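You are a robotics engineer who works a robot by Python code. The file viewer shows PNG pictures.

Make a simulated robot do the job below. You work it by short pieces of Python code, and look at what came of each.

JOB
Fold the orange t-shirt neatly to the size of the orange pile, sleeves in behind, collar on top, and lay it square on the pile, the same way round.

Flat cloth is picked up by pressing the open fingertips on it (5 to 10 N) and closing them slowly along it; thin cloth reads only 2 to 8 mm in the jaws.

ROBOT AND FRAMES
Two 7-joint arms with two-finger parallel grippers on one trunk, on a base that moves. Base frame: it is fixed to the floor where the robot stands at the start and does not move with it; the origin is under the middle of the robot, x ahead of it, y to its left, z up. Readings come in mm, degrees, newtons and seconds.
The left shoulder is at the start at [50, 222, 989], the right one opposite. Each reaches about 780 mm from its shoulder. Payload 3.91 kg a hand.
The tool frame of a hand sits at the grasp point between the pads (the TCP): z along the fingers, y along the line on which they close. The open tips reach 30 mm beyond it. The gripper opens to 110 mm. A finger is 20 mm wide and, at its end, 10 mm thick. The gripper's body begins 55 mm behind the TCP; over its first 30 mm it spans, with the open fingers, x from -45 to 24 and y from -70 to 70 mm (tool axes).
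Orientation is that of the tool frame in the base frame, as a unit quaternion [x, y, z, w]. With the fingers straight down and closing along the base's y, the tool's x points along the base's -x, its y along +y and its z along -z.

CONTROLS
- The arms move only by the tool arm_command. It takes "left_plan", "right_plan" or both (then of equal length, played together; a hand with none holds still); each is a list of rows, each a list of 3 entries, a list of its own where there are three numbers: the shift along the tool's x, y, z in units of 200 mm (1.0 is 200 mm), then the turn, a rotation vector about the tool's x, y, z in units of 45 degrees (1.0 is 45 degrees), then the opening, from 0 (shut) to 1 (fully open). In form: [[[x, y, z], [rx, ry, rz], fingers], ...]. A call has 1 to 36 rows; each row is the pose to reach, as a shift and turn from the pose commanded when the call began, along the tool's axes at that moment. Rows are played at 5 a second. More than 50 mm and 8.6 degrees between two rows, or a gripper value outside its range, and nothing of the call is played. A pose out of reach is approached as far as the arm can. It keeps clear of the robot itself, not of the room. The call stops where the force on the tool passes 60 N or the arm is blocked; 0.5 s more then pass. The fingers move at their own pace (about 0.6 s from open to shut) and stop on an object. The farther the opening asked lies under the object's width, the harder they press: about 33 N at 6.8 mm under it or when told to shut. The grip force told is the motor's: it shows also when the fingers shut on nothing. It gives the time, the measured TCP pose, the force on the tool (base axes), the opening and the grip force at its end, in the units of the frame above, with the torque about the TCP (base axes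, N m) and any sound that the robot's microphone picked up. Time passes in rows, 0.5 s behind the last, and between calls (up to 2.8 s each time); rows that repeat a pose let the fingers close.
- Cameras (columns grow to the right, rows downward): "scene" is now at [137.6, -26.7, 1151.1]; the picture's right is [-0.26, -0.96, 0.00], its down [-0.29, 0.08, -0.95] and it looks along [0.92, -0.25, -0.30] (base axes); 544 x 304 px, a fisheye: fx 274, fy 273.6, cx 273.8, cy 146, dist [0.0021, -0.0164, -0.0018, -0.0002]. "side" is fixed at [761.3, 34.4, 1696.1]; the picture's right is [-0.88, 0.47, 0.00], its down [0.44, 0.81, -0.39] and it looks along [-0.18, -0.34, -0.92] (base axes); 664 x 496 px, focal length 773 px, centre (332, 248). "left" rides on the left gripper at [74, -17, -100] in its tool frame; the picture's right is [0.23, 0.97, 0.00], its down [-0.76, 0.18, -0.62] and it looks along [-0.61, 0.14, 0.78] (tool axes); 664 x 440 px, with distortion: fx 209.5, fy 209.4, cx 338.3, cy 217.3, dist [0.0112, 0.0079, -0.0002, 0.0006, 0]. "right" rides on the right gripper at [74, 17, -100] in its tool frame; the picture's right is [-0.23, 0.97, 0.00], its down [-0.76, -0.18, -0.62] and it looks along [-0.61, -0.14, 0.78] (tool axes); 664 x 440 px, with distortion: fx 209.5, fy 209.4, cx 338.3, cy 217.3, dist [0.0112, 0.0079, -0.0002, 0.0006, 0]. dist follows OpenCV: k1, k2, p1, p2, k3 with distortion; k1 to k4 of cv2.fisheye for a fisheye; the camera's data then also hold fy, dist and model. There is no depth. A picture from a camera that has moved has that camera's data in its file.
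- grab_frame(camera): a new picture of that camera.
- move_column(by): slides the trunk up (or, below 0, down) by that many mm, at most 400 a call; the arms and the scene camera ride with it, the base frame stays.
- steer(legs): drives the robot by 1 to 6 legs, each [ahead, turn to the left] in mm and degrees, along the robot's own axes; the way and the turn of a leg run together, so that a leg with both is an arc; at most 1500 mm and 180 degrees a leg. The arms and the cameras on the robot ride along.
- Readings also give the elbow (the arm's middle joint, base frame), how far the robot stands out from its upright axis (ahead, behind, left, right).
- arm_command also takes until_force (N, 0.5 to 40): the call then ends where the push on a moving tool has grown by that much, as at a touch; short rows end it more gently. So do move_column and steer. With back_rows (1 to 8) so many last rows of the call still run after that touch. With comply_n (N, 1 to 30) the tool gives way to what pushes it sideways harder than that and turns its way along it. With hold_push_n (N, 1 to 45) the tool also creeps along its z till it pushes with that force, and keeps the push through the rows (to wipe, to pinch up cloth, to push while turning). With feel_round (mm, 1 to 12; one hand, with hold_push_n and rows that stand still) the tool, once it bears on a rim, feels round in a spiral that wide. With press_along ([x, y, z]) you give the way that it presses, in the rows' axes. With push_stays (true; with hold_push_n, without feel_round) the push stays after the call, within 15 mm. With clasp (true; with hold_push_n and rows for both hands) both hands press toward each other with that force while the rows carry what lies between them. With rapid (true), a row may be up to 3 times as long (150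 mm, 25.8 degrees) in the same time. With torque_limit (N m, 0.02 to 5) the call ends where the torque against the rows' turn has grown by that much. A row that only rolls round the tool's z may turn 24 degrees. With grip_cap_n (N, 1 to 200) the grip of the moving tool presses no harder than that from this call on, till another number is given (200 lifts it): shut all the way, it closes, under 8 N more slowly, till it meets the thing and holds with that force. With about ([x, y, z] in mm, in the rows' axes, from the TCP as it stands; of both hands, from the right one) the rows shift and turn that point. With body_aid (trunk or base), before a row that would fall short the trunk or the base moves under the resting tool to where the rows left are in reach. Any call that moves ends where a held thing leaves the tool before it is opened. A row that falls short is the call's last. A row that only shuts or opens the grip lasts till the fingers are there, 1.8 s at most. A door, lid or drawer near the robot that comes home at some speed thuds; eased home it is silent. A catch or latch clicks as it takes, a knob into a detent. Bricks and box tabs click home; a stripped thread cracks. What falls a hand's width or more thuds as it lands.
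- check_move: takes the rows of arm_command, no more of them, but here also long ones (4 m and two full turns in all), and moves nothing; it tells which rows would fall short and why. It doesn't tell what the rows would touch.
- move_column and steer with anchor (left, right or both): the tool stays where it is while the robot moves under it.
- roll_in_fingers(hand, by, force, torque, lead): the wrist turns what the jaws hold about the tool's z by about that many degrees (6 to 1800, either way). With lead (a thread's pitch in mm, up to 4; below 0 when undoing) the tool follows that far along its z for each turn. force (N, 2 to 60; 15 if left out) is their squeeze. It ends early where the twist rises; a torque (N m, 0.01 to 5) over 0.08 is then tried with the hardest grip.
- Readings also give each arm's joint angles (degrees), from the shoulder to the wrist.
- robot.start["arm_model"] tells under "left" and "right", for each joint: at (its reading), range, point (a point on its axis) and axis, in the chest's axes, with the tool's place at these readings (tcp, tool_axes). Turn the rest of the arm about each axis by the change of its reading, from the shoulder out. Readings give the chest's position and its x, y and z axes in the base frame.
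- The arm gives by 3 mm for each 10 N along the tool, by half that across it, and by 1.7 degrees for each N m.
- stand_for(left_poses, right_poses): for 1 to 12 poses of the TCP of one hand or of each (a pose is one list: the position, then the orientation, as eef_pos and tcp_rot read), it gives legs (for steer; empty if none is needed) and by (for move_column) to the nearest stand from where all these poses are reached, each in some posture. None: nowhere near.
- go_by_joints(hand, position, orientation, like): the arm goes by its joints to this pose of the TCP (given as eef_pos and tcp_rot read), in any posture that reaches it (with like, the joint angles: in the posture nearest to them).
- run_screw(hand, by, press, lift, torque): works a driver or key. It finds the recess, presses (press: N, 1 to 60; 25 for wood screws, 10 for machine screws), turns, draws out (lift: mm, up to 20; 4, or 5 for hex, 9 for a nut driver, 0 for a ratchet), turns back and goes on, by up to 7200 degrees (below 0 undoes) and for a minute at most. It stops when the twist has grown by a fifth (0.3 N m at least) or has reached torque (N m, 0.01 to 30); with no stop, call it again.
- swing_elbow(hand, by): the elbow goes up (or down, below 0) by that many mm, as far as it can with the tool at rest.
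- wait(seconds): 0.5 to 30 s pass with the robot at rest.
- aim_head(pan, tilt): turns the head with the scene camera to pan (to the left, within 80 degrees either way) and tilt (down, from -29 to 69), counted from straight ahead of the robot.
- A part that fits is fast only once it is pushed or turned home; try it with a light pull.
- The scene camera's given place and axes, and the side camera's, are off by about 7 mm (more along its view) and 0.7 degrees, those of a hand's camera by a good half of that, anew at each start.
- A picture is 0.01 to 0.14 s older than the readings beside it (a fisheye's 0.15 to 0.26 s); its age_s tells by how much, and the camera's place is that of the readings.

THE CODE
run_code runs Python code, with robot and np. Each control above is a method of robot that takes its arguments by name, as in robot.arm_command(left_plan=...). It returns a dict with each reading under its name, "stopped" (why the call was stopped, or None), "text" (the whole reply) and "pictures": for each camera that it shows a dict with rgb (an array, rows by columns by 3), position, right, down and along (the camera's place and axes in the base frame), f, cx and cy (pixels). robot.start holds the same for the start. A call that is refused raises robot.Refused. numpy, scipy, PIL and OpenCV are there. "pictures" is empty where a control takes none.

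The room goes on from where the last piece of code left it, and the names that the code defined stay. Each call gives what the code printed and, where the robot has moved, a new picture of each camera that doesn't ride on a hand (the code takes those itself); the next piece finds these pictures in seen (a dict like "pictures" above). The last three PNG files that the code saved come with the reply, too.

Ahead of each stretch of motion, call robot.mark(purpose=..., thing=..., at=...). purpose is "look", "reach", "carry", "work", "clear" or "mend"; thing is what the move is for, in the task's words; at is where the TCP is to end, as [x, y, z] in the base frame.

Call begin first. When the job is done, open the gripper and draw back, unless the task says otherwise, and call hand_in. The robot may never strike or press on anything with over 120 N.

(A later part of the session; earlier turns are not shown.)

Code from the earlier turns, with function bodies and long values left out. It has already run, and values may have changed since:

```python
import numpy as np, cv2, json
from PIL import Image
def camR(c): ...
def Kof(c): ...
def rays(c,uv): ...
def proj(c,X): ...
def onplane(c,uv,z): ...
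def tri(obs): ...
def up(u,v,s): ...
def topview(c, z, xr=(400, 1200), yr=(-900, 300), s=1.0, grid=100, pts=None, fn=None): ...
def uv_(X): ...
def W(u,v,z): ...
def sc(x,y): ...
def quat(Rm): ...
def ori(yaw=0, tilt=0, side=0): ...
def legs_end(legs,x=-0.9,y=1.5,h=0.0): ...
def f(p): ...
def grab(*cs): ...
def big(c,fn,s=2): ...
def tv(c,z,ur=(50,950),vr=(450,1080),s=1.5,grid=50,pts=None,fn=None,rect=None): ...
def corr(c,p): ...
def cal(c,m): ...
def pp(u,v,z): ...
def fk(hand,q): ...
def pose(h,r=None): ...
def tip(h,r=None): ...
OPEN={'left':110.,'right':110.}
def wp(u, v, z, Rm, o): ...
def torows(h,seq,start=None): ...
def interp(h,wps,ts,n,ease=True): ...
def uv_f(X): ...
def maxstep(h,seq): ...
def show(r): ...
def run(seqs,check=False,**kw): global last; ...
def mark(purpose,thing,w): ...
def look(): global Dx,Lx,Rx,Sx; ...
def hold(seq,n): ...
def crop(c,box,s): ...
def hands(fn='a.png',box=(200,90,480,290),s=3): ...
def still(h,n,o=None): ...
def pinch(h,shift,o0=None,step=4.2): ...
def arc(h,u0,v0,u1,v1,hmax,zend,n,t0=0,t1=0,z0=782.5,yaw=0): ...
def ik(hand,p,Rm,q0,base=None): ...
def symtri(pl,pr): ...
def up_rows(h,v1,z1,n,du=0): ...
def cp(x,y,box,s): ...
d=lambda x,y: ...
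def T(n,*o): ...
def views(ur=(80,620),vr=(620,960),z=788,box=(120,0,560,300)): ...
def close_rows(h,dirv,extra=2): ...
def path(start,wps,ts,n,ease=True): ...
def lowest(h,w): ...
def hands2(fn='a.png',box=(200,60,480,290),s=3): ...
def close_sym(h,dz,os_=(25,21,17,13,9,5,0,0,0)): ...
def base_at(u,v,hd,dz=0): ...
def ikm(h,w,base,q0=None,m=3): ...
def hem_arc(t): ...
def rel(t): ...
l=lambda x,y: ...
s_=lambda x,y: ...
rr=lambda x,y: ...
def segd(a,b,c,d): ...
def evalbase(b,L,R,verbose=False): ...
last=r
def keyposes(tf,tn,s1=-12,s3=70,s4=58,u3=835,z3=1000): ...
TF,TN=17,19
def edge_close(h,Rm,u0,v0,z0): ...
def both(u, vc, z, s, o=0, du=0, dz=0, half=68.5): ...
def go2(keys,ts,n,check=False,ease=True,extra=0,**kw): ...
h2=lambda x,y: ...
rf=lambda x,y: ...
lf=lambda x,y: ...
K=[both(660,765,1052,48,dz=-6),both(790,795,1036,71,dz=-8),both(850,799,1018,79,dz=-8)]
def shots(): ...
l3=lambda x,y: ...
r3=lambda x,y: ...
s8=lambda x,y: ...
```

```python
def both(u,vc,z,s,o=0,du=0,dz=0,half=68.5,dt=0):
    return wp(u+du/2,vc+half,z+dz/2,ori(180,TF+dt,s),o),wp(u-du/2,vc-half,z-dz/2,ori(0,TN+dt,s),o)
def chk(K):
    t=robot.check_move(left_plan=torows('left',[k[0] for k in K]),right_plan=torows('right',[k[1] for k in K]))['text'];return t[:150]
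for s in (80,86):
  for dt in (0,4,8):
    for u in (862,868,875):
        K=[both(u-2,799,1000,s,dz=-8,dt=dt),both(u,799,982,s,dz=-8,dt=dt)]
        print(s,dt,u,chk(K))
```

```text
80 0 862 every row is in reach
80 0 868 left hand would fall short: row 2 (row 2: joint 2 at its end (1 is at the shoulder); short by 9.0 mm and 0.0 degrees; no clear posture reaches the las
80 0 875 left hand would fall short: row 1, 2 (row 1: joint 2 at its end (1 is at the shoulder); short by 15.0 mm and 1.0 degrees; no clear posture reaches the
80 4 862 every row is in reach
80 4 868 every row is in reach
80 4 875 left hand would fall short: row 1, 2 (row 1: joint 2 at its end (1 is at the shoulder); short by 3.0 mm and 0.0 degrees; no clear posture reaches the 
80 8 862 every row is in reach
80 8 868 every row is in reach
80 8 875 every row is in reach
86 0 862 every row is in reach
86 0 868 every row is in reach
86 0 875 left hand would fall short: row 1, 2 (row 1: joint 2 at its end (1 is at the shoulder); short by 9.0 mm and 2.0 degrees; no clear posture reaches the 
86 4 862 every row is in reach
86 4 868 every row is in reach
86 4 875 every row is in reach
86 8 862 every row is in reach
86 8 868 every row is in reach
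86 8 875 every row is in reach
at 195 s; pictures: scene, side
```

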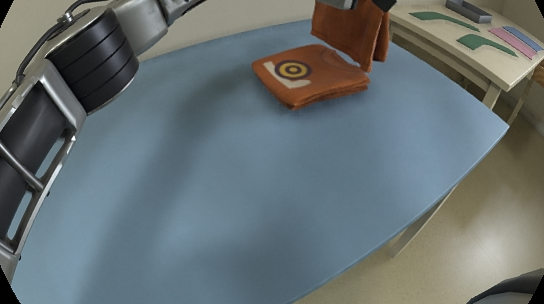

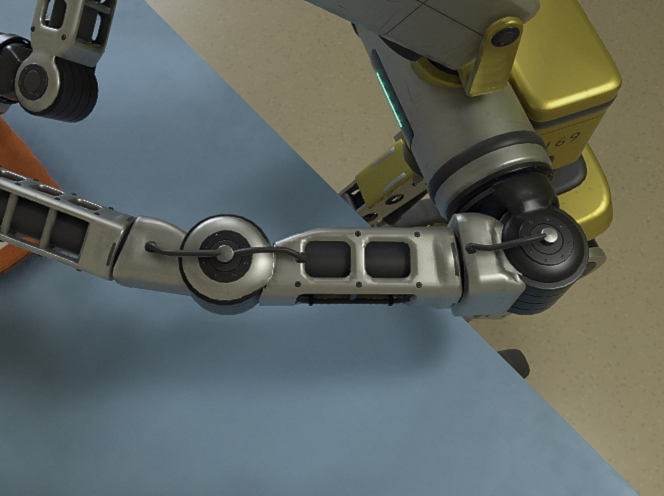

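```python
K=[both(864,798.5,1005,82,dz=-8,dt=3),both(869,798.5,989,82,dz=-7,dt=4),both(865,798.5,980,82,dz=-7,dt=4),both(847,798.5,974,80,dz=-7,dt=2),both(826,798.5,964,78,dz=-6,du=2,dt=0)]
ts=[.22,.42,.56,.76,1]
go2(K,ts,12,check=True)
go2(K,ts,12)
def shots():
    look()
    Image.fromarray(np.hstack([crop(Lx,(0,40,400,360),2.4),crop(Rx,(264,0,664,320),2.4)[::-1,::-1]])).save('a.png');Image.fromarray(crop(Sx,(220,0,410,130),7)).save('b.png')
shots()
```

```text
left 12 [10.4  1.6]
right 12 [10.3  1.6]
every row is in reach
t 198.1 stopped None
left tip [827.4 865.9 961.1] F [-5.9, 2.6, 1.5] w 6.8 g 21.7 q [91.7, -2.9, -89.8, 42.9, -68.7, 13.8, 65.7] elbow [362.3 676.  998. ]
right tip [825.1 729.8 967. ] F [-0.4, -0.5, 3.0] w 6.2 g 16.0 q [127.6, 11.4, -134.0, 98.6, -121.4, 99.0, -139.4] elbow [ 762.   453.7 1158. ]
left joints allow a turn about the tool's z of [240.0, -190.0]
right joints allow a turn about the tool's z of [150.0, -30.0]
stops so far 1
at 198 s; pictures: scene, side, a.png, b.png
```

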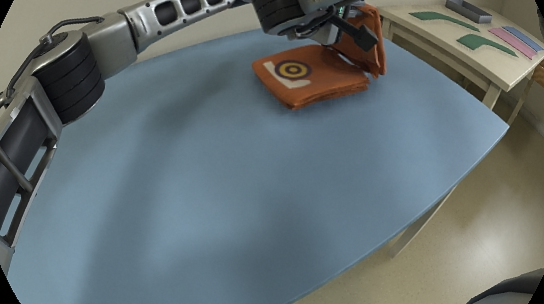

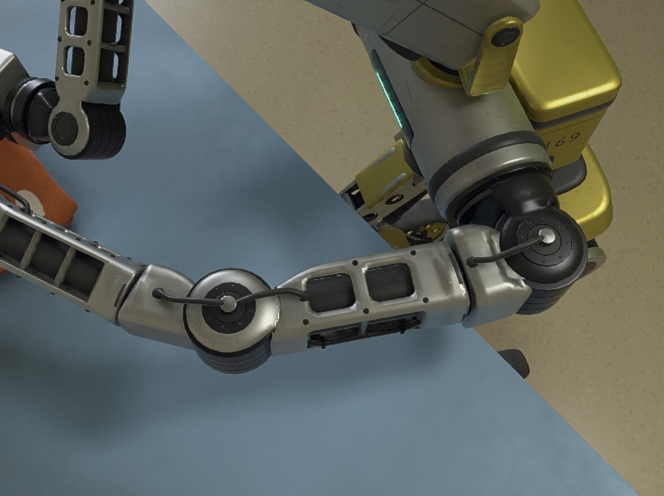

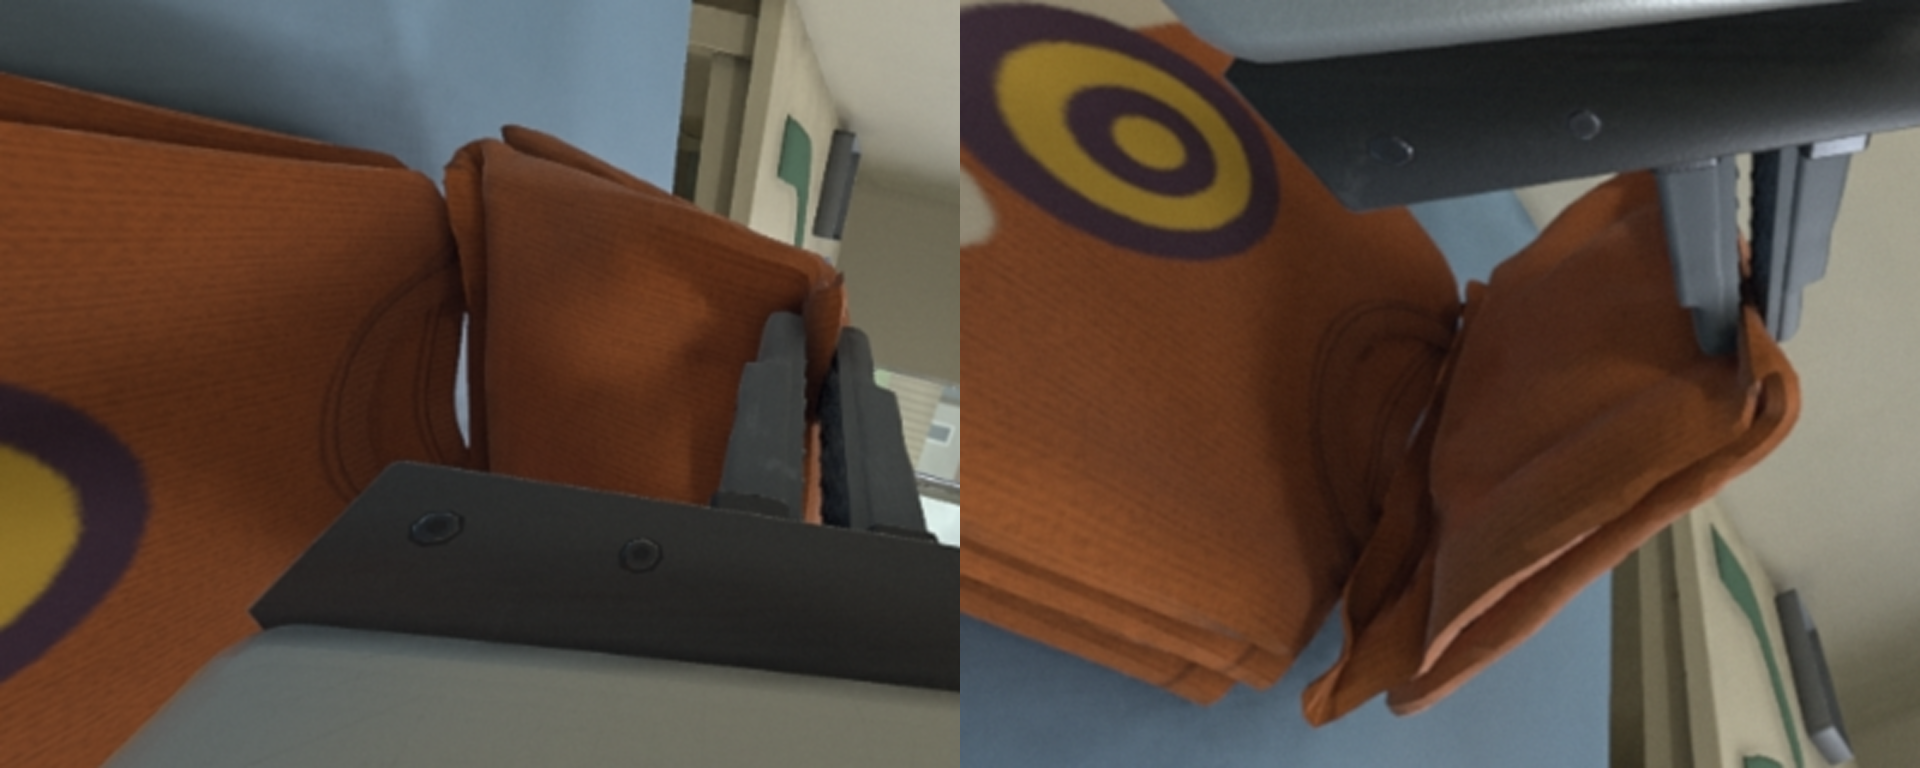

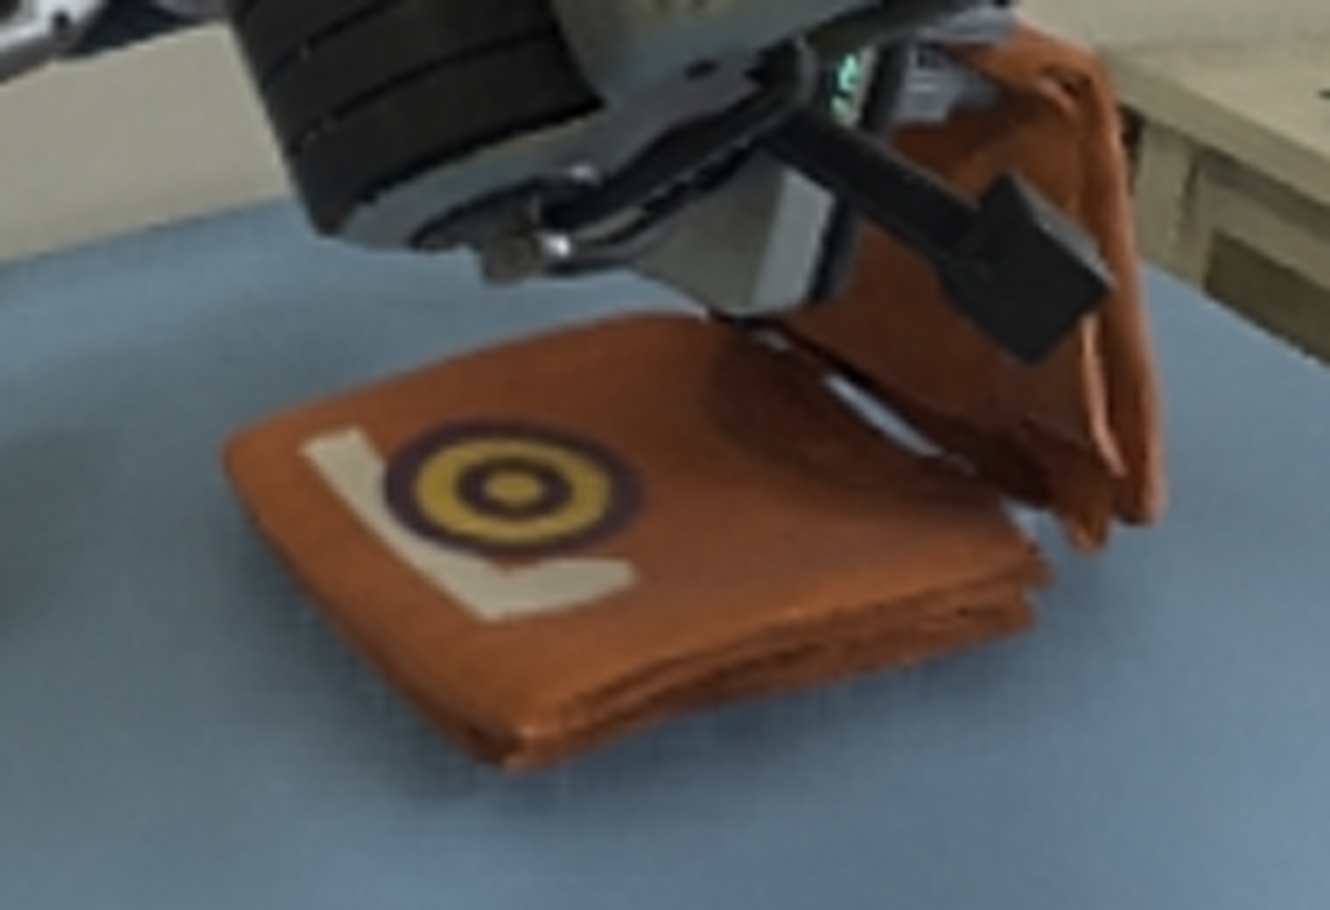

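```python
look()
print(tip('left'),tip('right'),OPEN,last['left_width'],last['right_width'])
Image.fromarray(np.hstack([crop(Lx,(130,70,290,260),5),crop(Rx,(400,5,560,195),5)[::-1,::-1]])).save('a.png')
Image.fromarray(crop(Sx,(320,20,400,100),12)).save('b.png')
a=tv(Lx,808,ur=(740,960),vr=(670,930),s=3.5,grid=20);b=tv(Rx,808,ur=(740,960),vr=(670,930),s=3.5,grid=20)
Image.fromarray(np.hstack([a,b])).save('c.png')
```

```text
[827.4 865.9 961.1] [825.1 729.8 967. ] {'left': np.float64(0.0), 'right': np.float64(0.0)} 6.8 6.2
at 198 s; pictures: a.png, b.png, c.png
```

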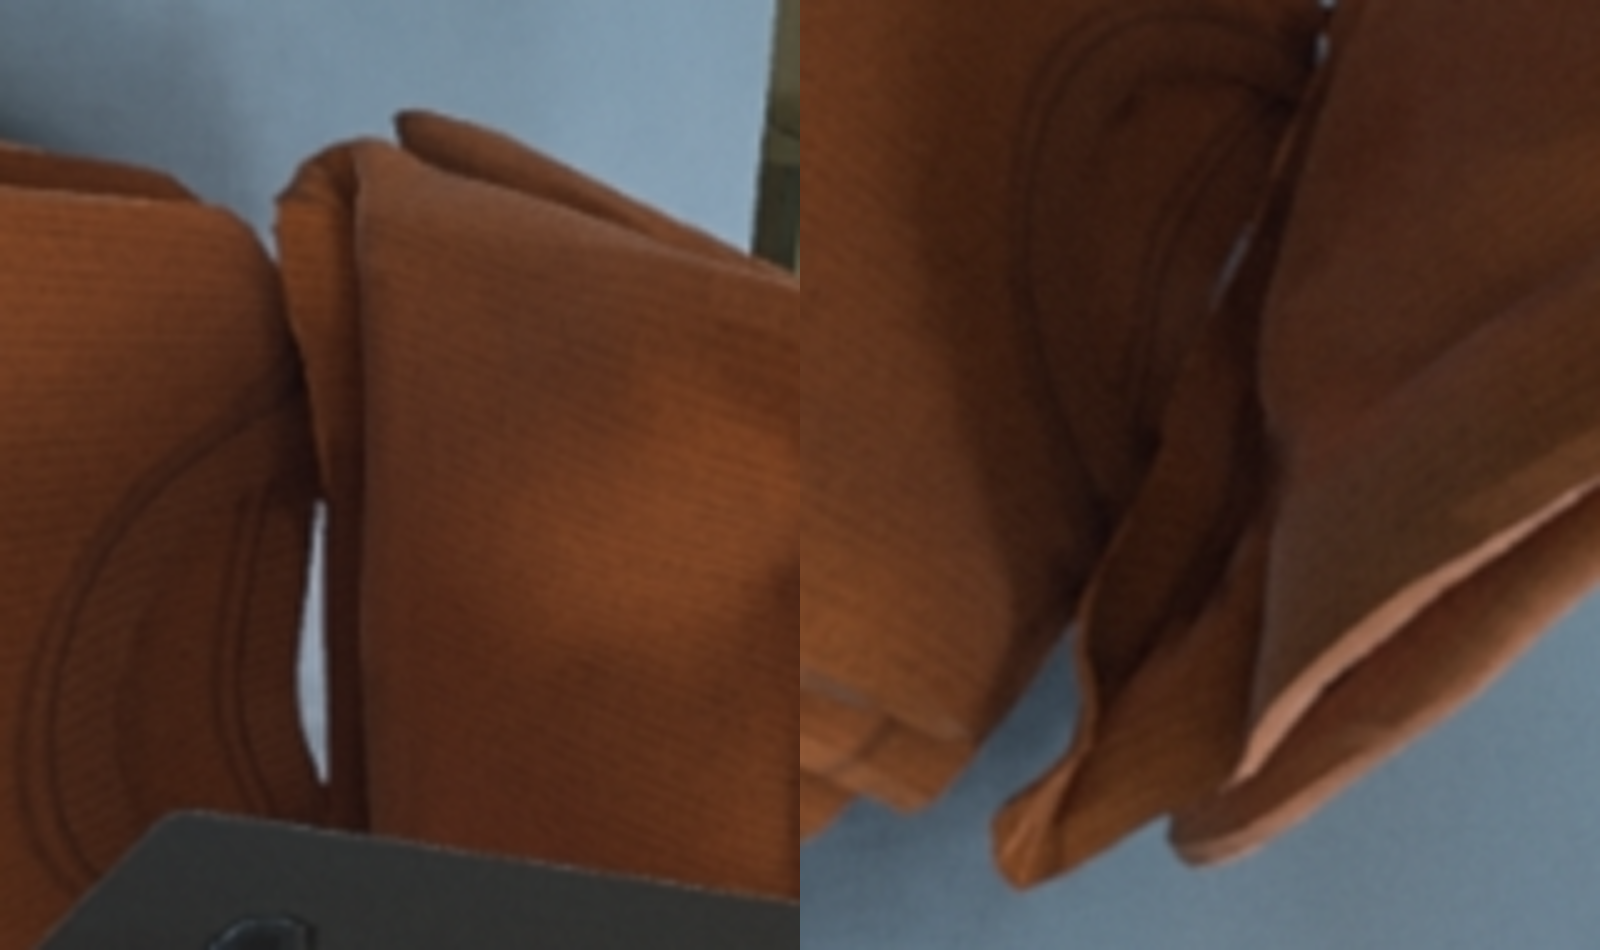

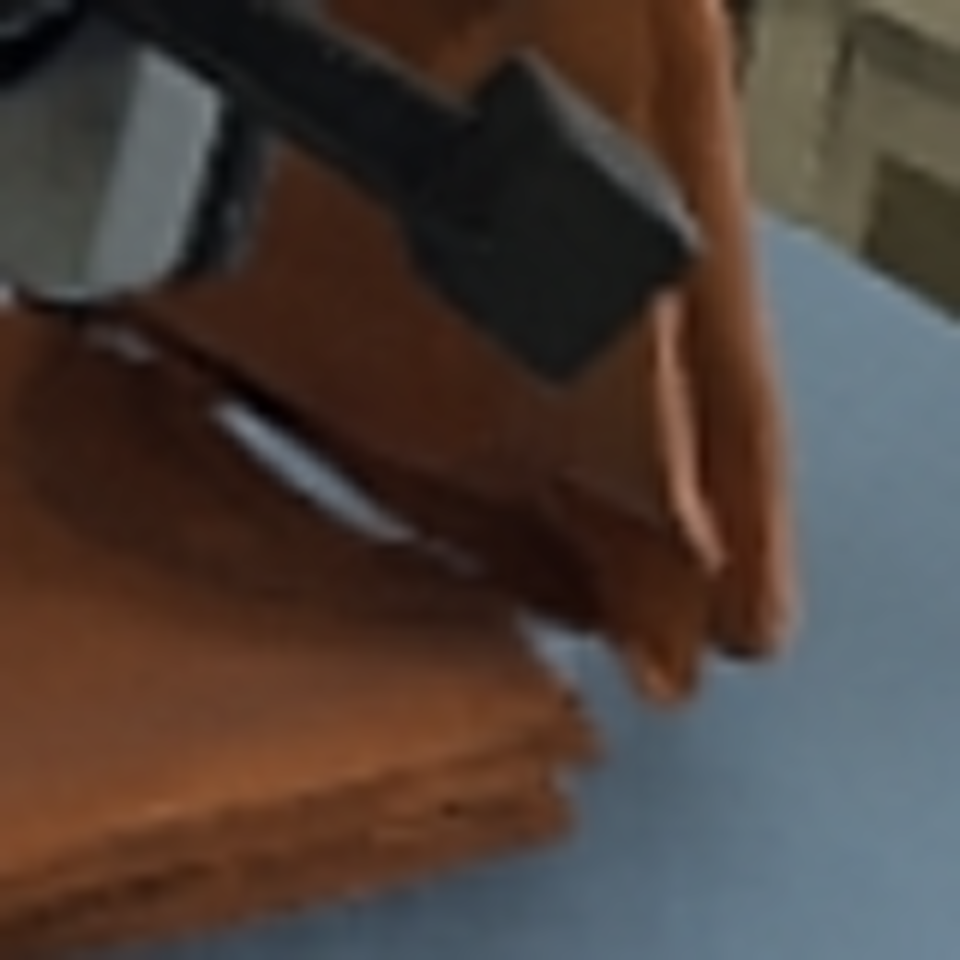

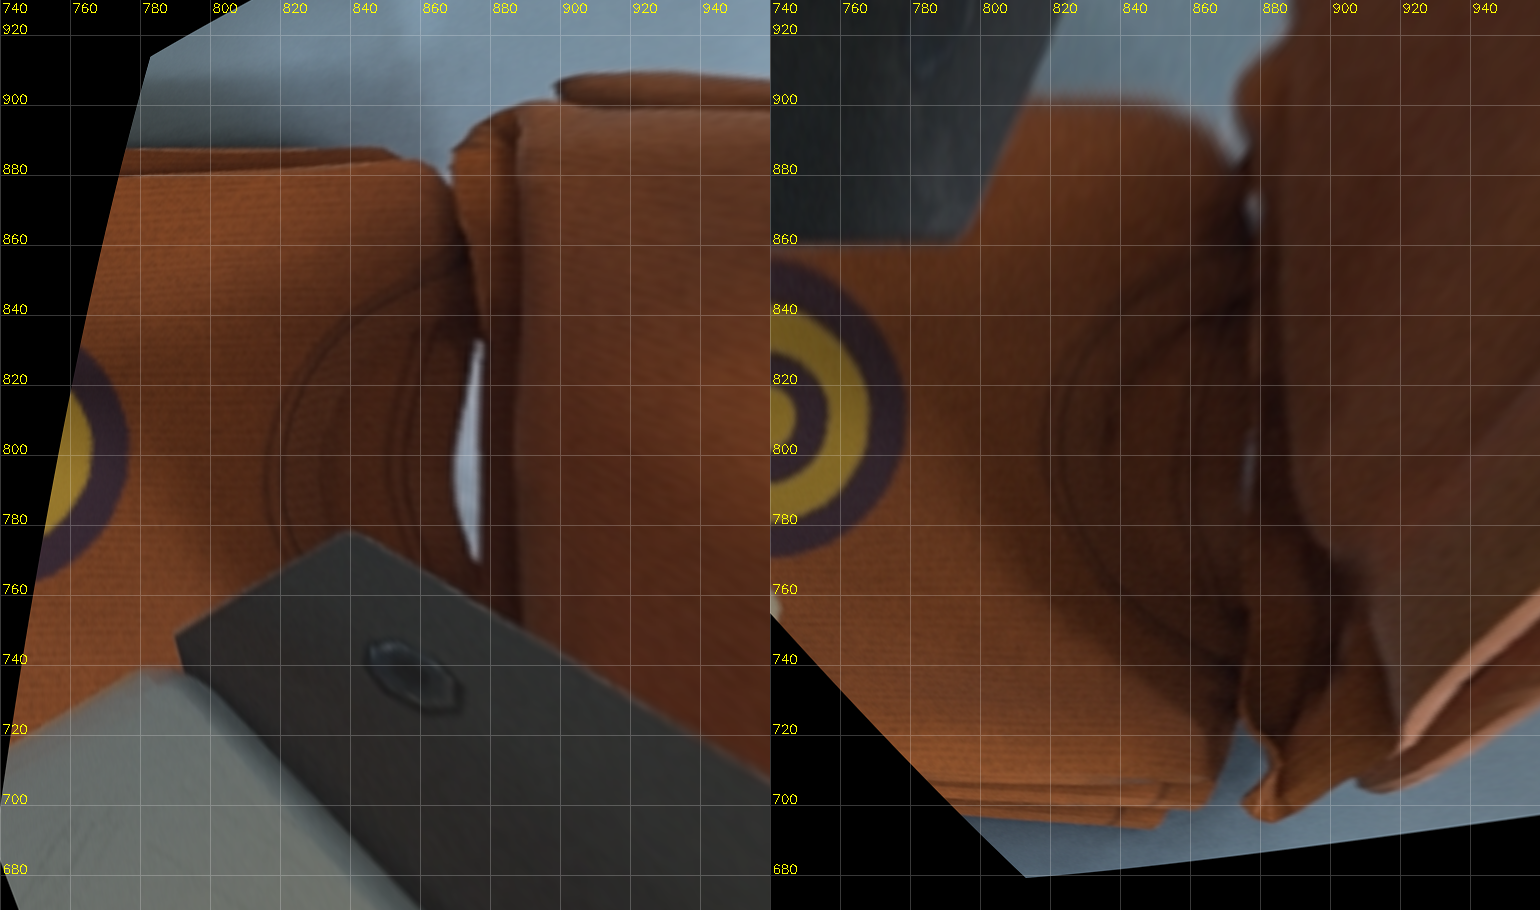

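```python
ra=lambda x,y:cp(1599-x,949-y,(400,5,0,0),5)
sb=lambda x,y:cp(x,y,(320,20,0,0),12)
T('near hem corner',(Rx,ra(1015,880)),(Sx,sb(660,700)))
T('near knee',(Rx,ra(1238,780)),(Sx,sb(715,572)))
T('near sh',(Rx,ra(1190,858)),(Sx,sb(760,655)))
T('knee mid',(Rx,ra(1275,440)),(Sx,sb(548,478)))
T('hem at near neck',(Rx,ra(1085,600)),(Sx,sb(520,608)))
T('pile near sh',(Rx,ra(925,805)),(Sx,sb(595,755)))
g=lambda im:np.clip(255*(im/255.)**.55*1.15,0,255).astype(np.uint8)
Image.fromarray(np.hstack([g(crop(Lx,(150,80,250,250),6)),g(crop(Rx,(440,10,540,180),6)[::-1,::-1])])).save('a.png')
```

```text
near hem corner [861.9 687.6 825.8] [2.4, 2.4]
near knee [872.3 692.  846.3] [0.9, 0.9]
near sh [899.1 697.7 819.7] [1.0, 1.0]
knee mid [861.8 729.3 847.8] [3.2, 3.2]
hem at near neck [848.9 711.7 833.1] [2.3, 2.3]
pile near sh [865.8 702.7 803.6] [1.6, 1.6]
at 198 s; pictures: a.png
```

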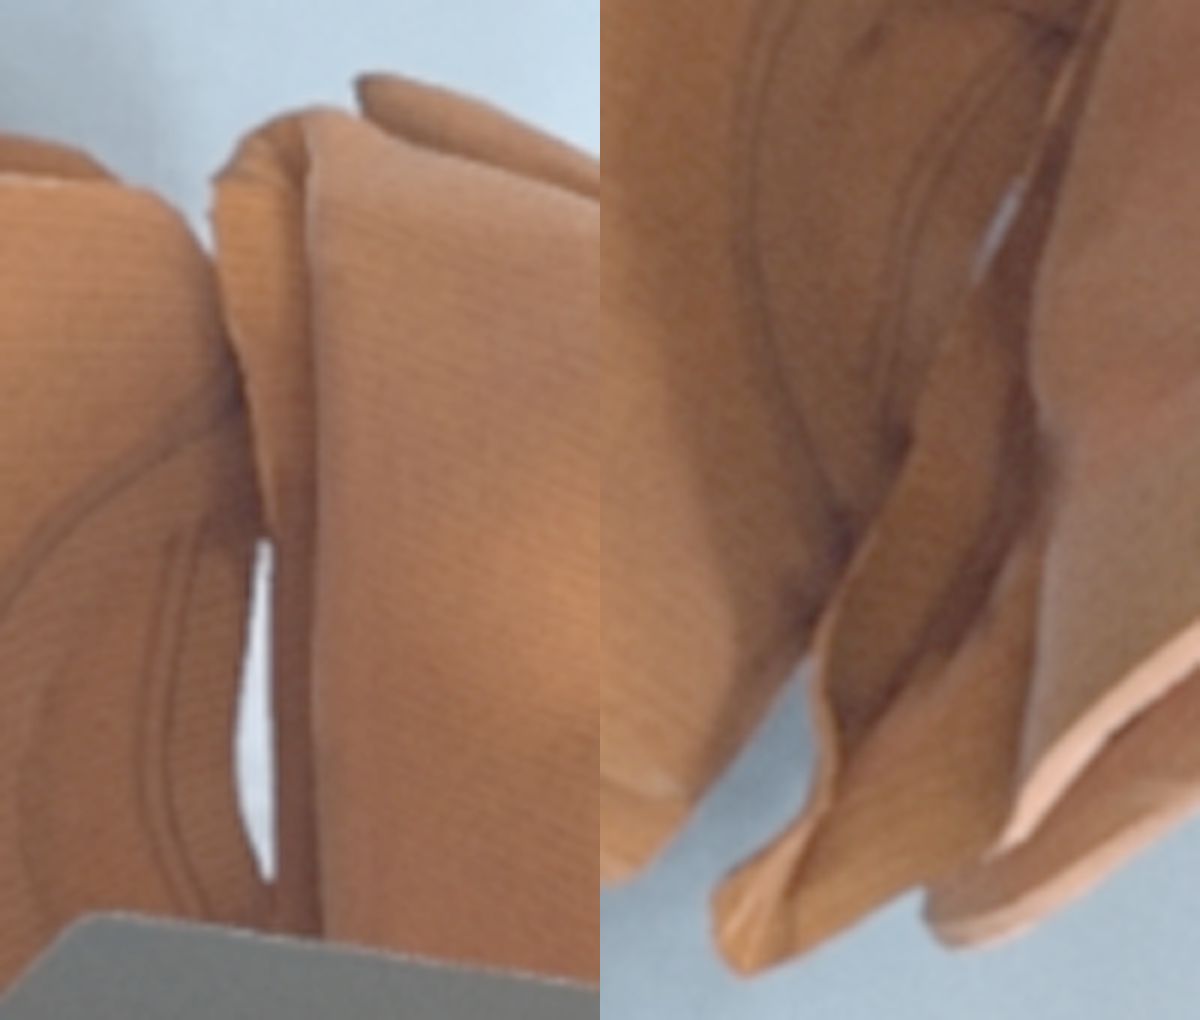

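```python
K=[both(818,798.5,976,78,dz=-6,du=2)]
mark('mend','curled hem of the orange t-shirt',K[0][0])
go2(K,[1],4)
def shots():
    look()
    Image.fromarray(np.hstack([g(crop(Lx,(100,60,300,280),4.5)),g(crop(Rx,(390,0,590,220),4.5)[::-1,::-1])])).save('a.png');Image.fromarray(g(crop(Sx,(240,0,410,120),7))).save('b.png')
    a=tv(Lx,810,ur=(740,960),vr=(670,930),s=3,grid=20);b=tv(Rx,810,ur=(740,960),vr=(670,930),s=3,grid=20)
    Image.fromarray(g(np.hstack([a,b]))).save('c.png')
shots()
```

```text
t 199.6 stopped None
left tip [819.2 867.6 972.8] F [-4.8, 3.1, -0.7] w 6.8 g 22.0 q [93.7, -0.9, -91.5, 45.6, -69.0, 13.7, 68.8] elbow [ 352.1  680.5 1008. ]
right tip [816.5 730.4 978.9] F [0.8, 0.8, 2.4] w 6.2 g 15.8 q [128.8, 10.7, -132.7, 98.2, -120.0, 99.7, -140.6] elbow [ 757.7  452.6 1163. ]
left joints allow a turn about the tool's z of [240.0, -190.0]
right joints allow a turn about the tool's z of [150.0, -30.0]
stops so far 1
at 200 s; pictures: scene, side, a.png, b.png, c.png
```

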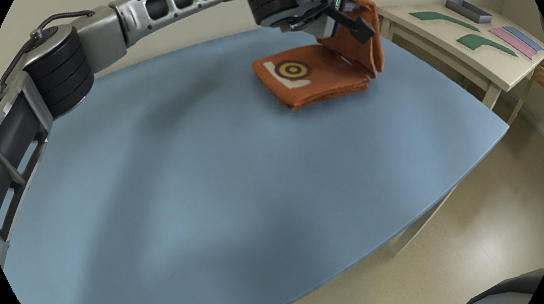

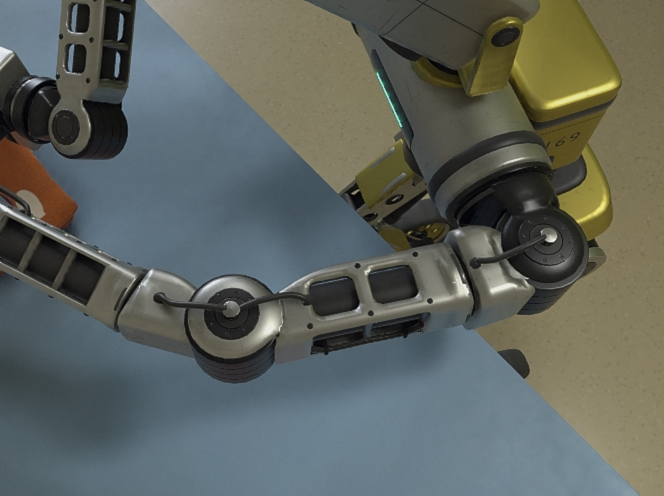

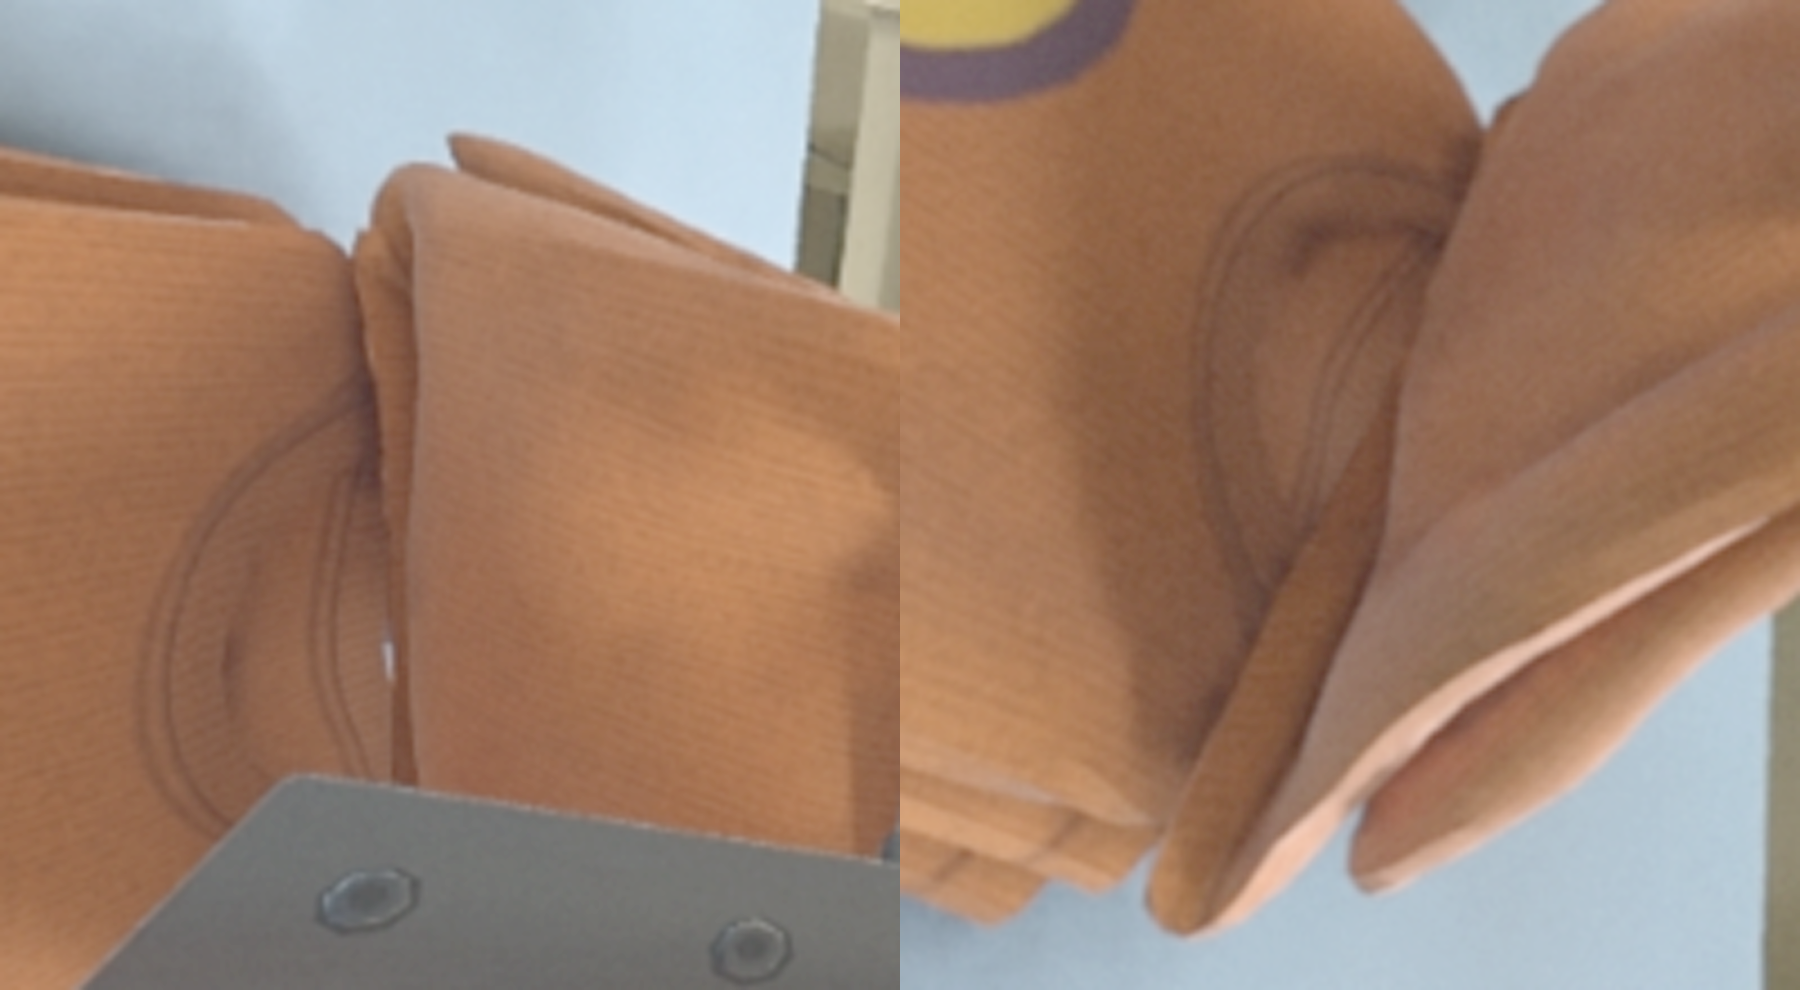

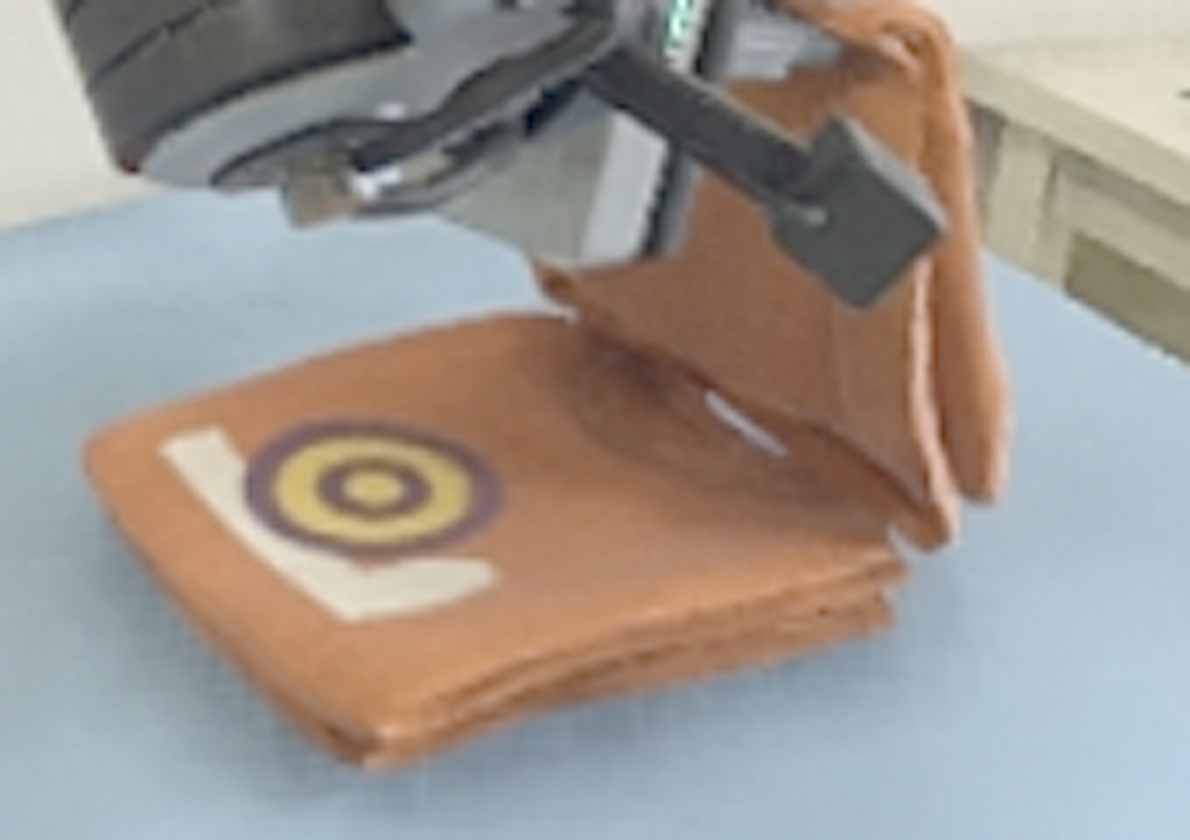

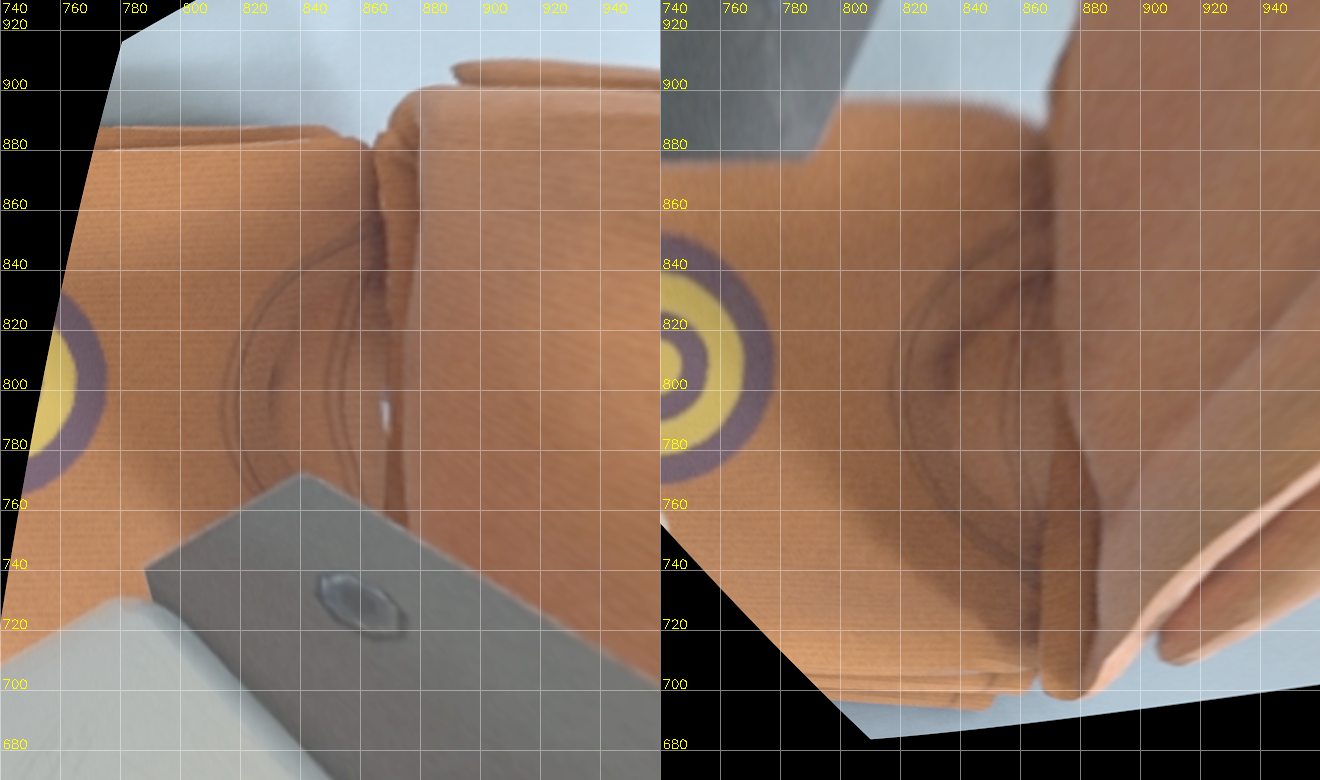

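```python
K=[both(809,798.5,980,77,dz=-6,du=2),both(798,798.5,976,76,dz=-5,du=2)]
go2(K,[.5,1],5)
shots()
```

```text
t 201.3 stopped None
left tip [798.1 867.1 974. ] F [-3.2, 2.6, -1.8] w 6.8 g 21.4 q [97.6, 4.1, -97.6, 53.1, -70.4, 12.2, 76.7] elbow [ 328.4  689.1 1026. ]
right tip [797.3 730.5 979.2] F [0.3, 0.0, 2.5] w 6.2 g 15.4 q [128.8, 9.2, -130.4, 97.8, -117.6, 100.8, -139.9] elbow [ 750.1  455.4 1165. ]
left joints allow a turn about the tool's z of [250.0, -200.0]
right joints allow a turn about the tool's z of [150.0, -30.0]
stops so far 1
at 202 s; pictures: scene, side, a.png, b.png, c.png
```

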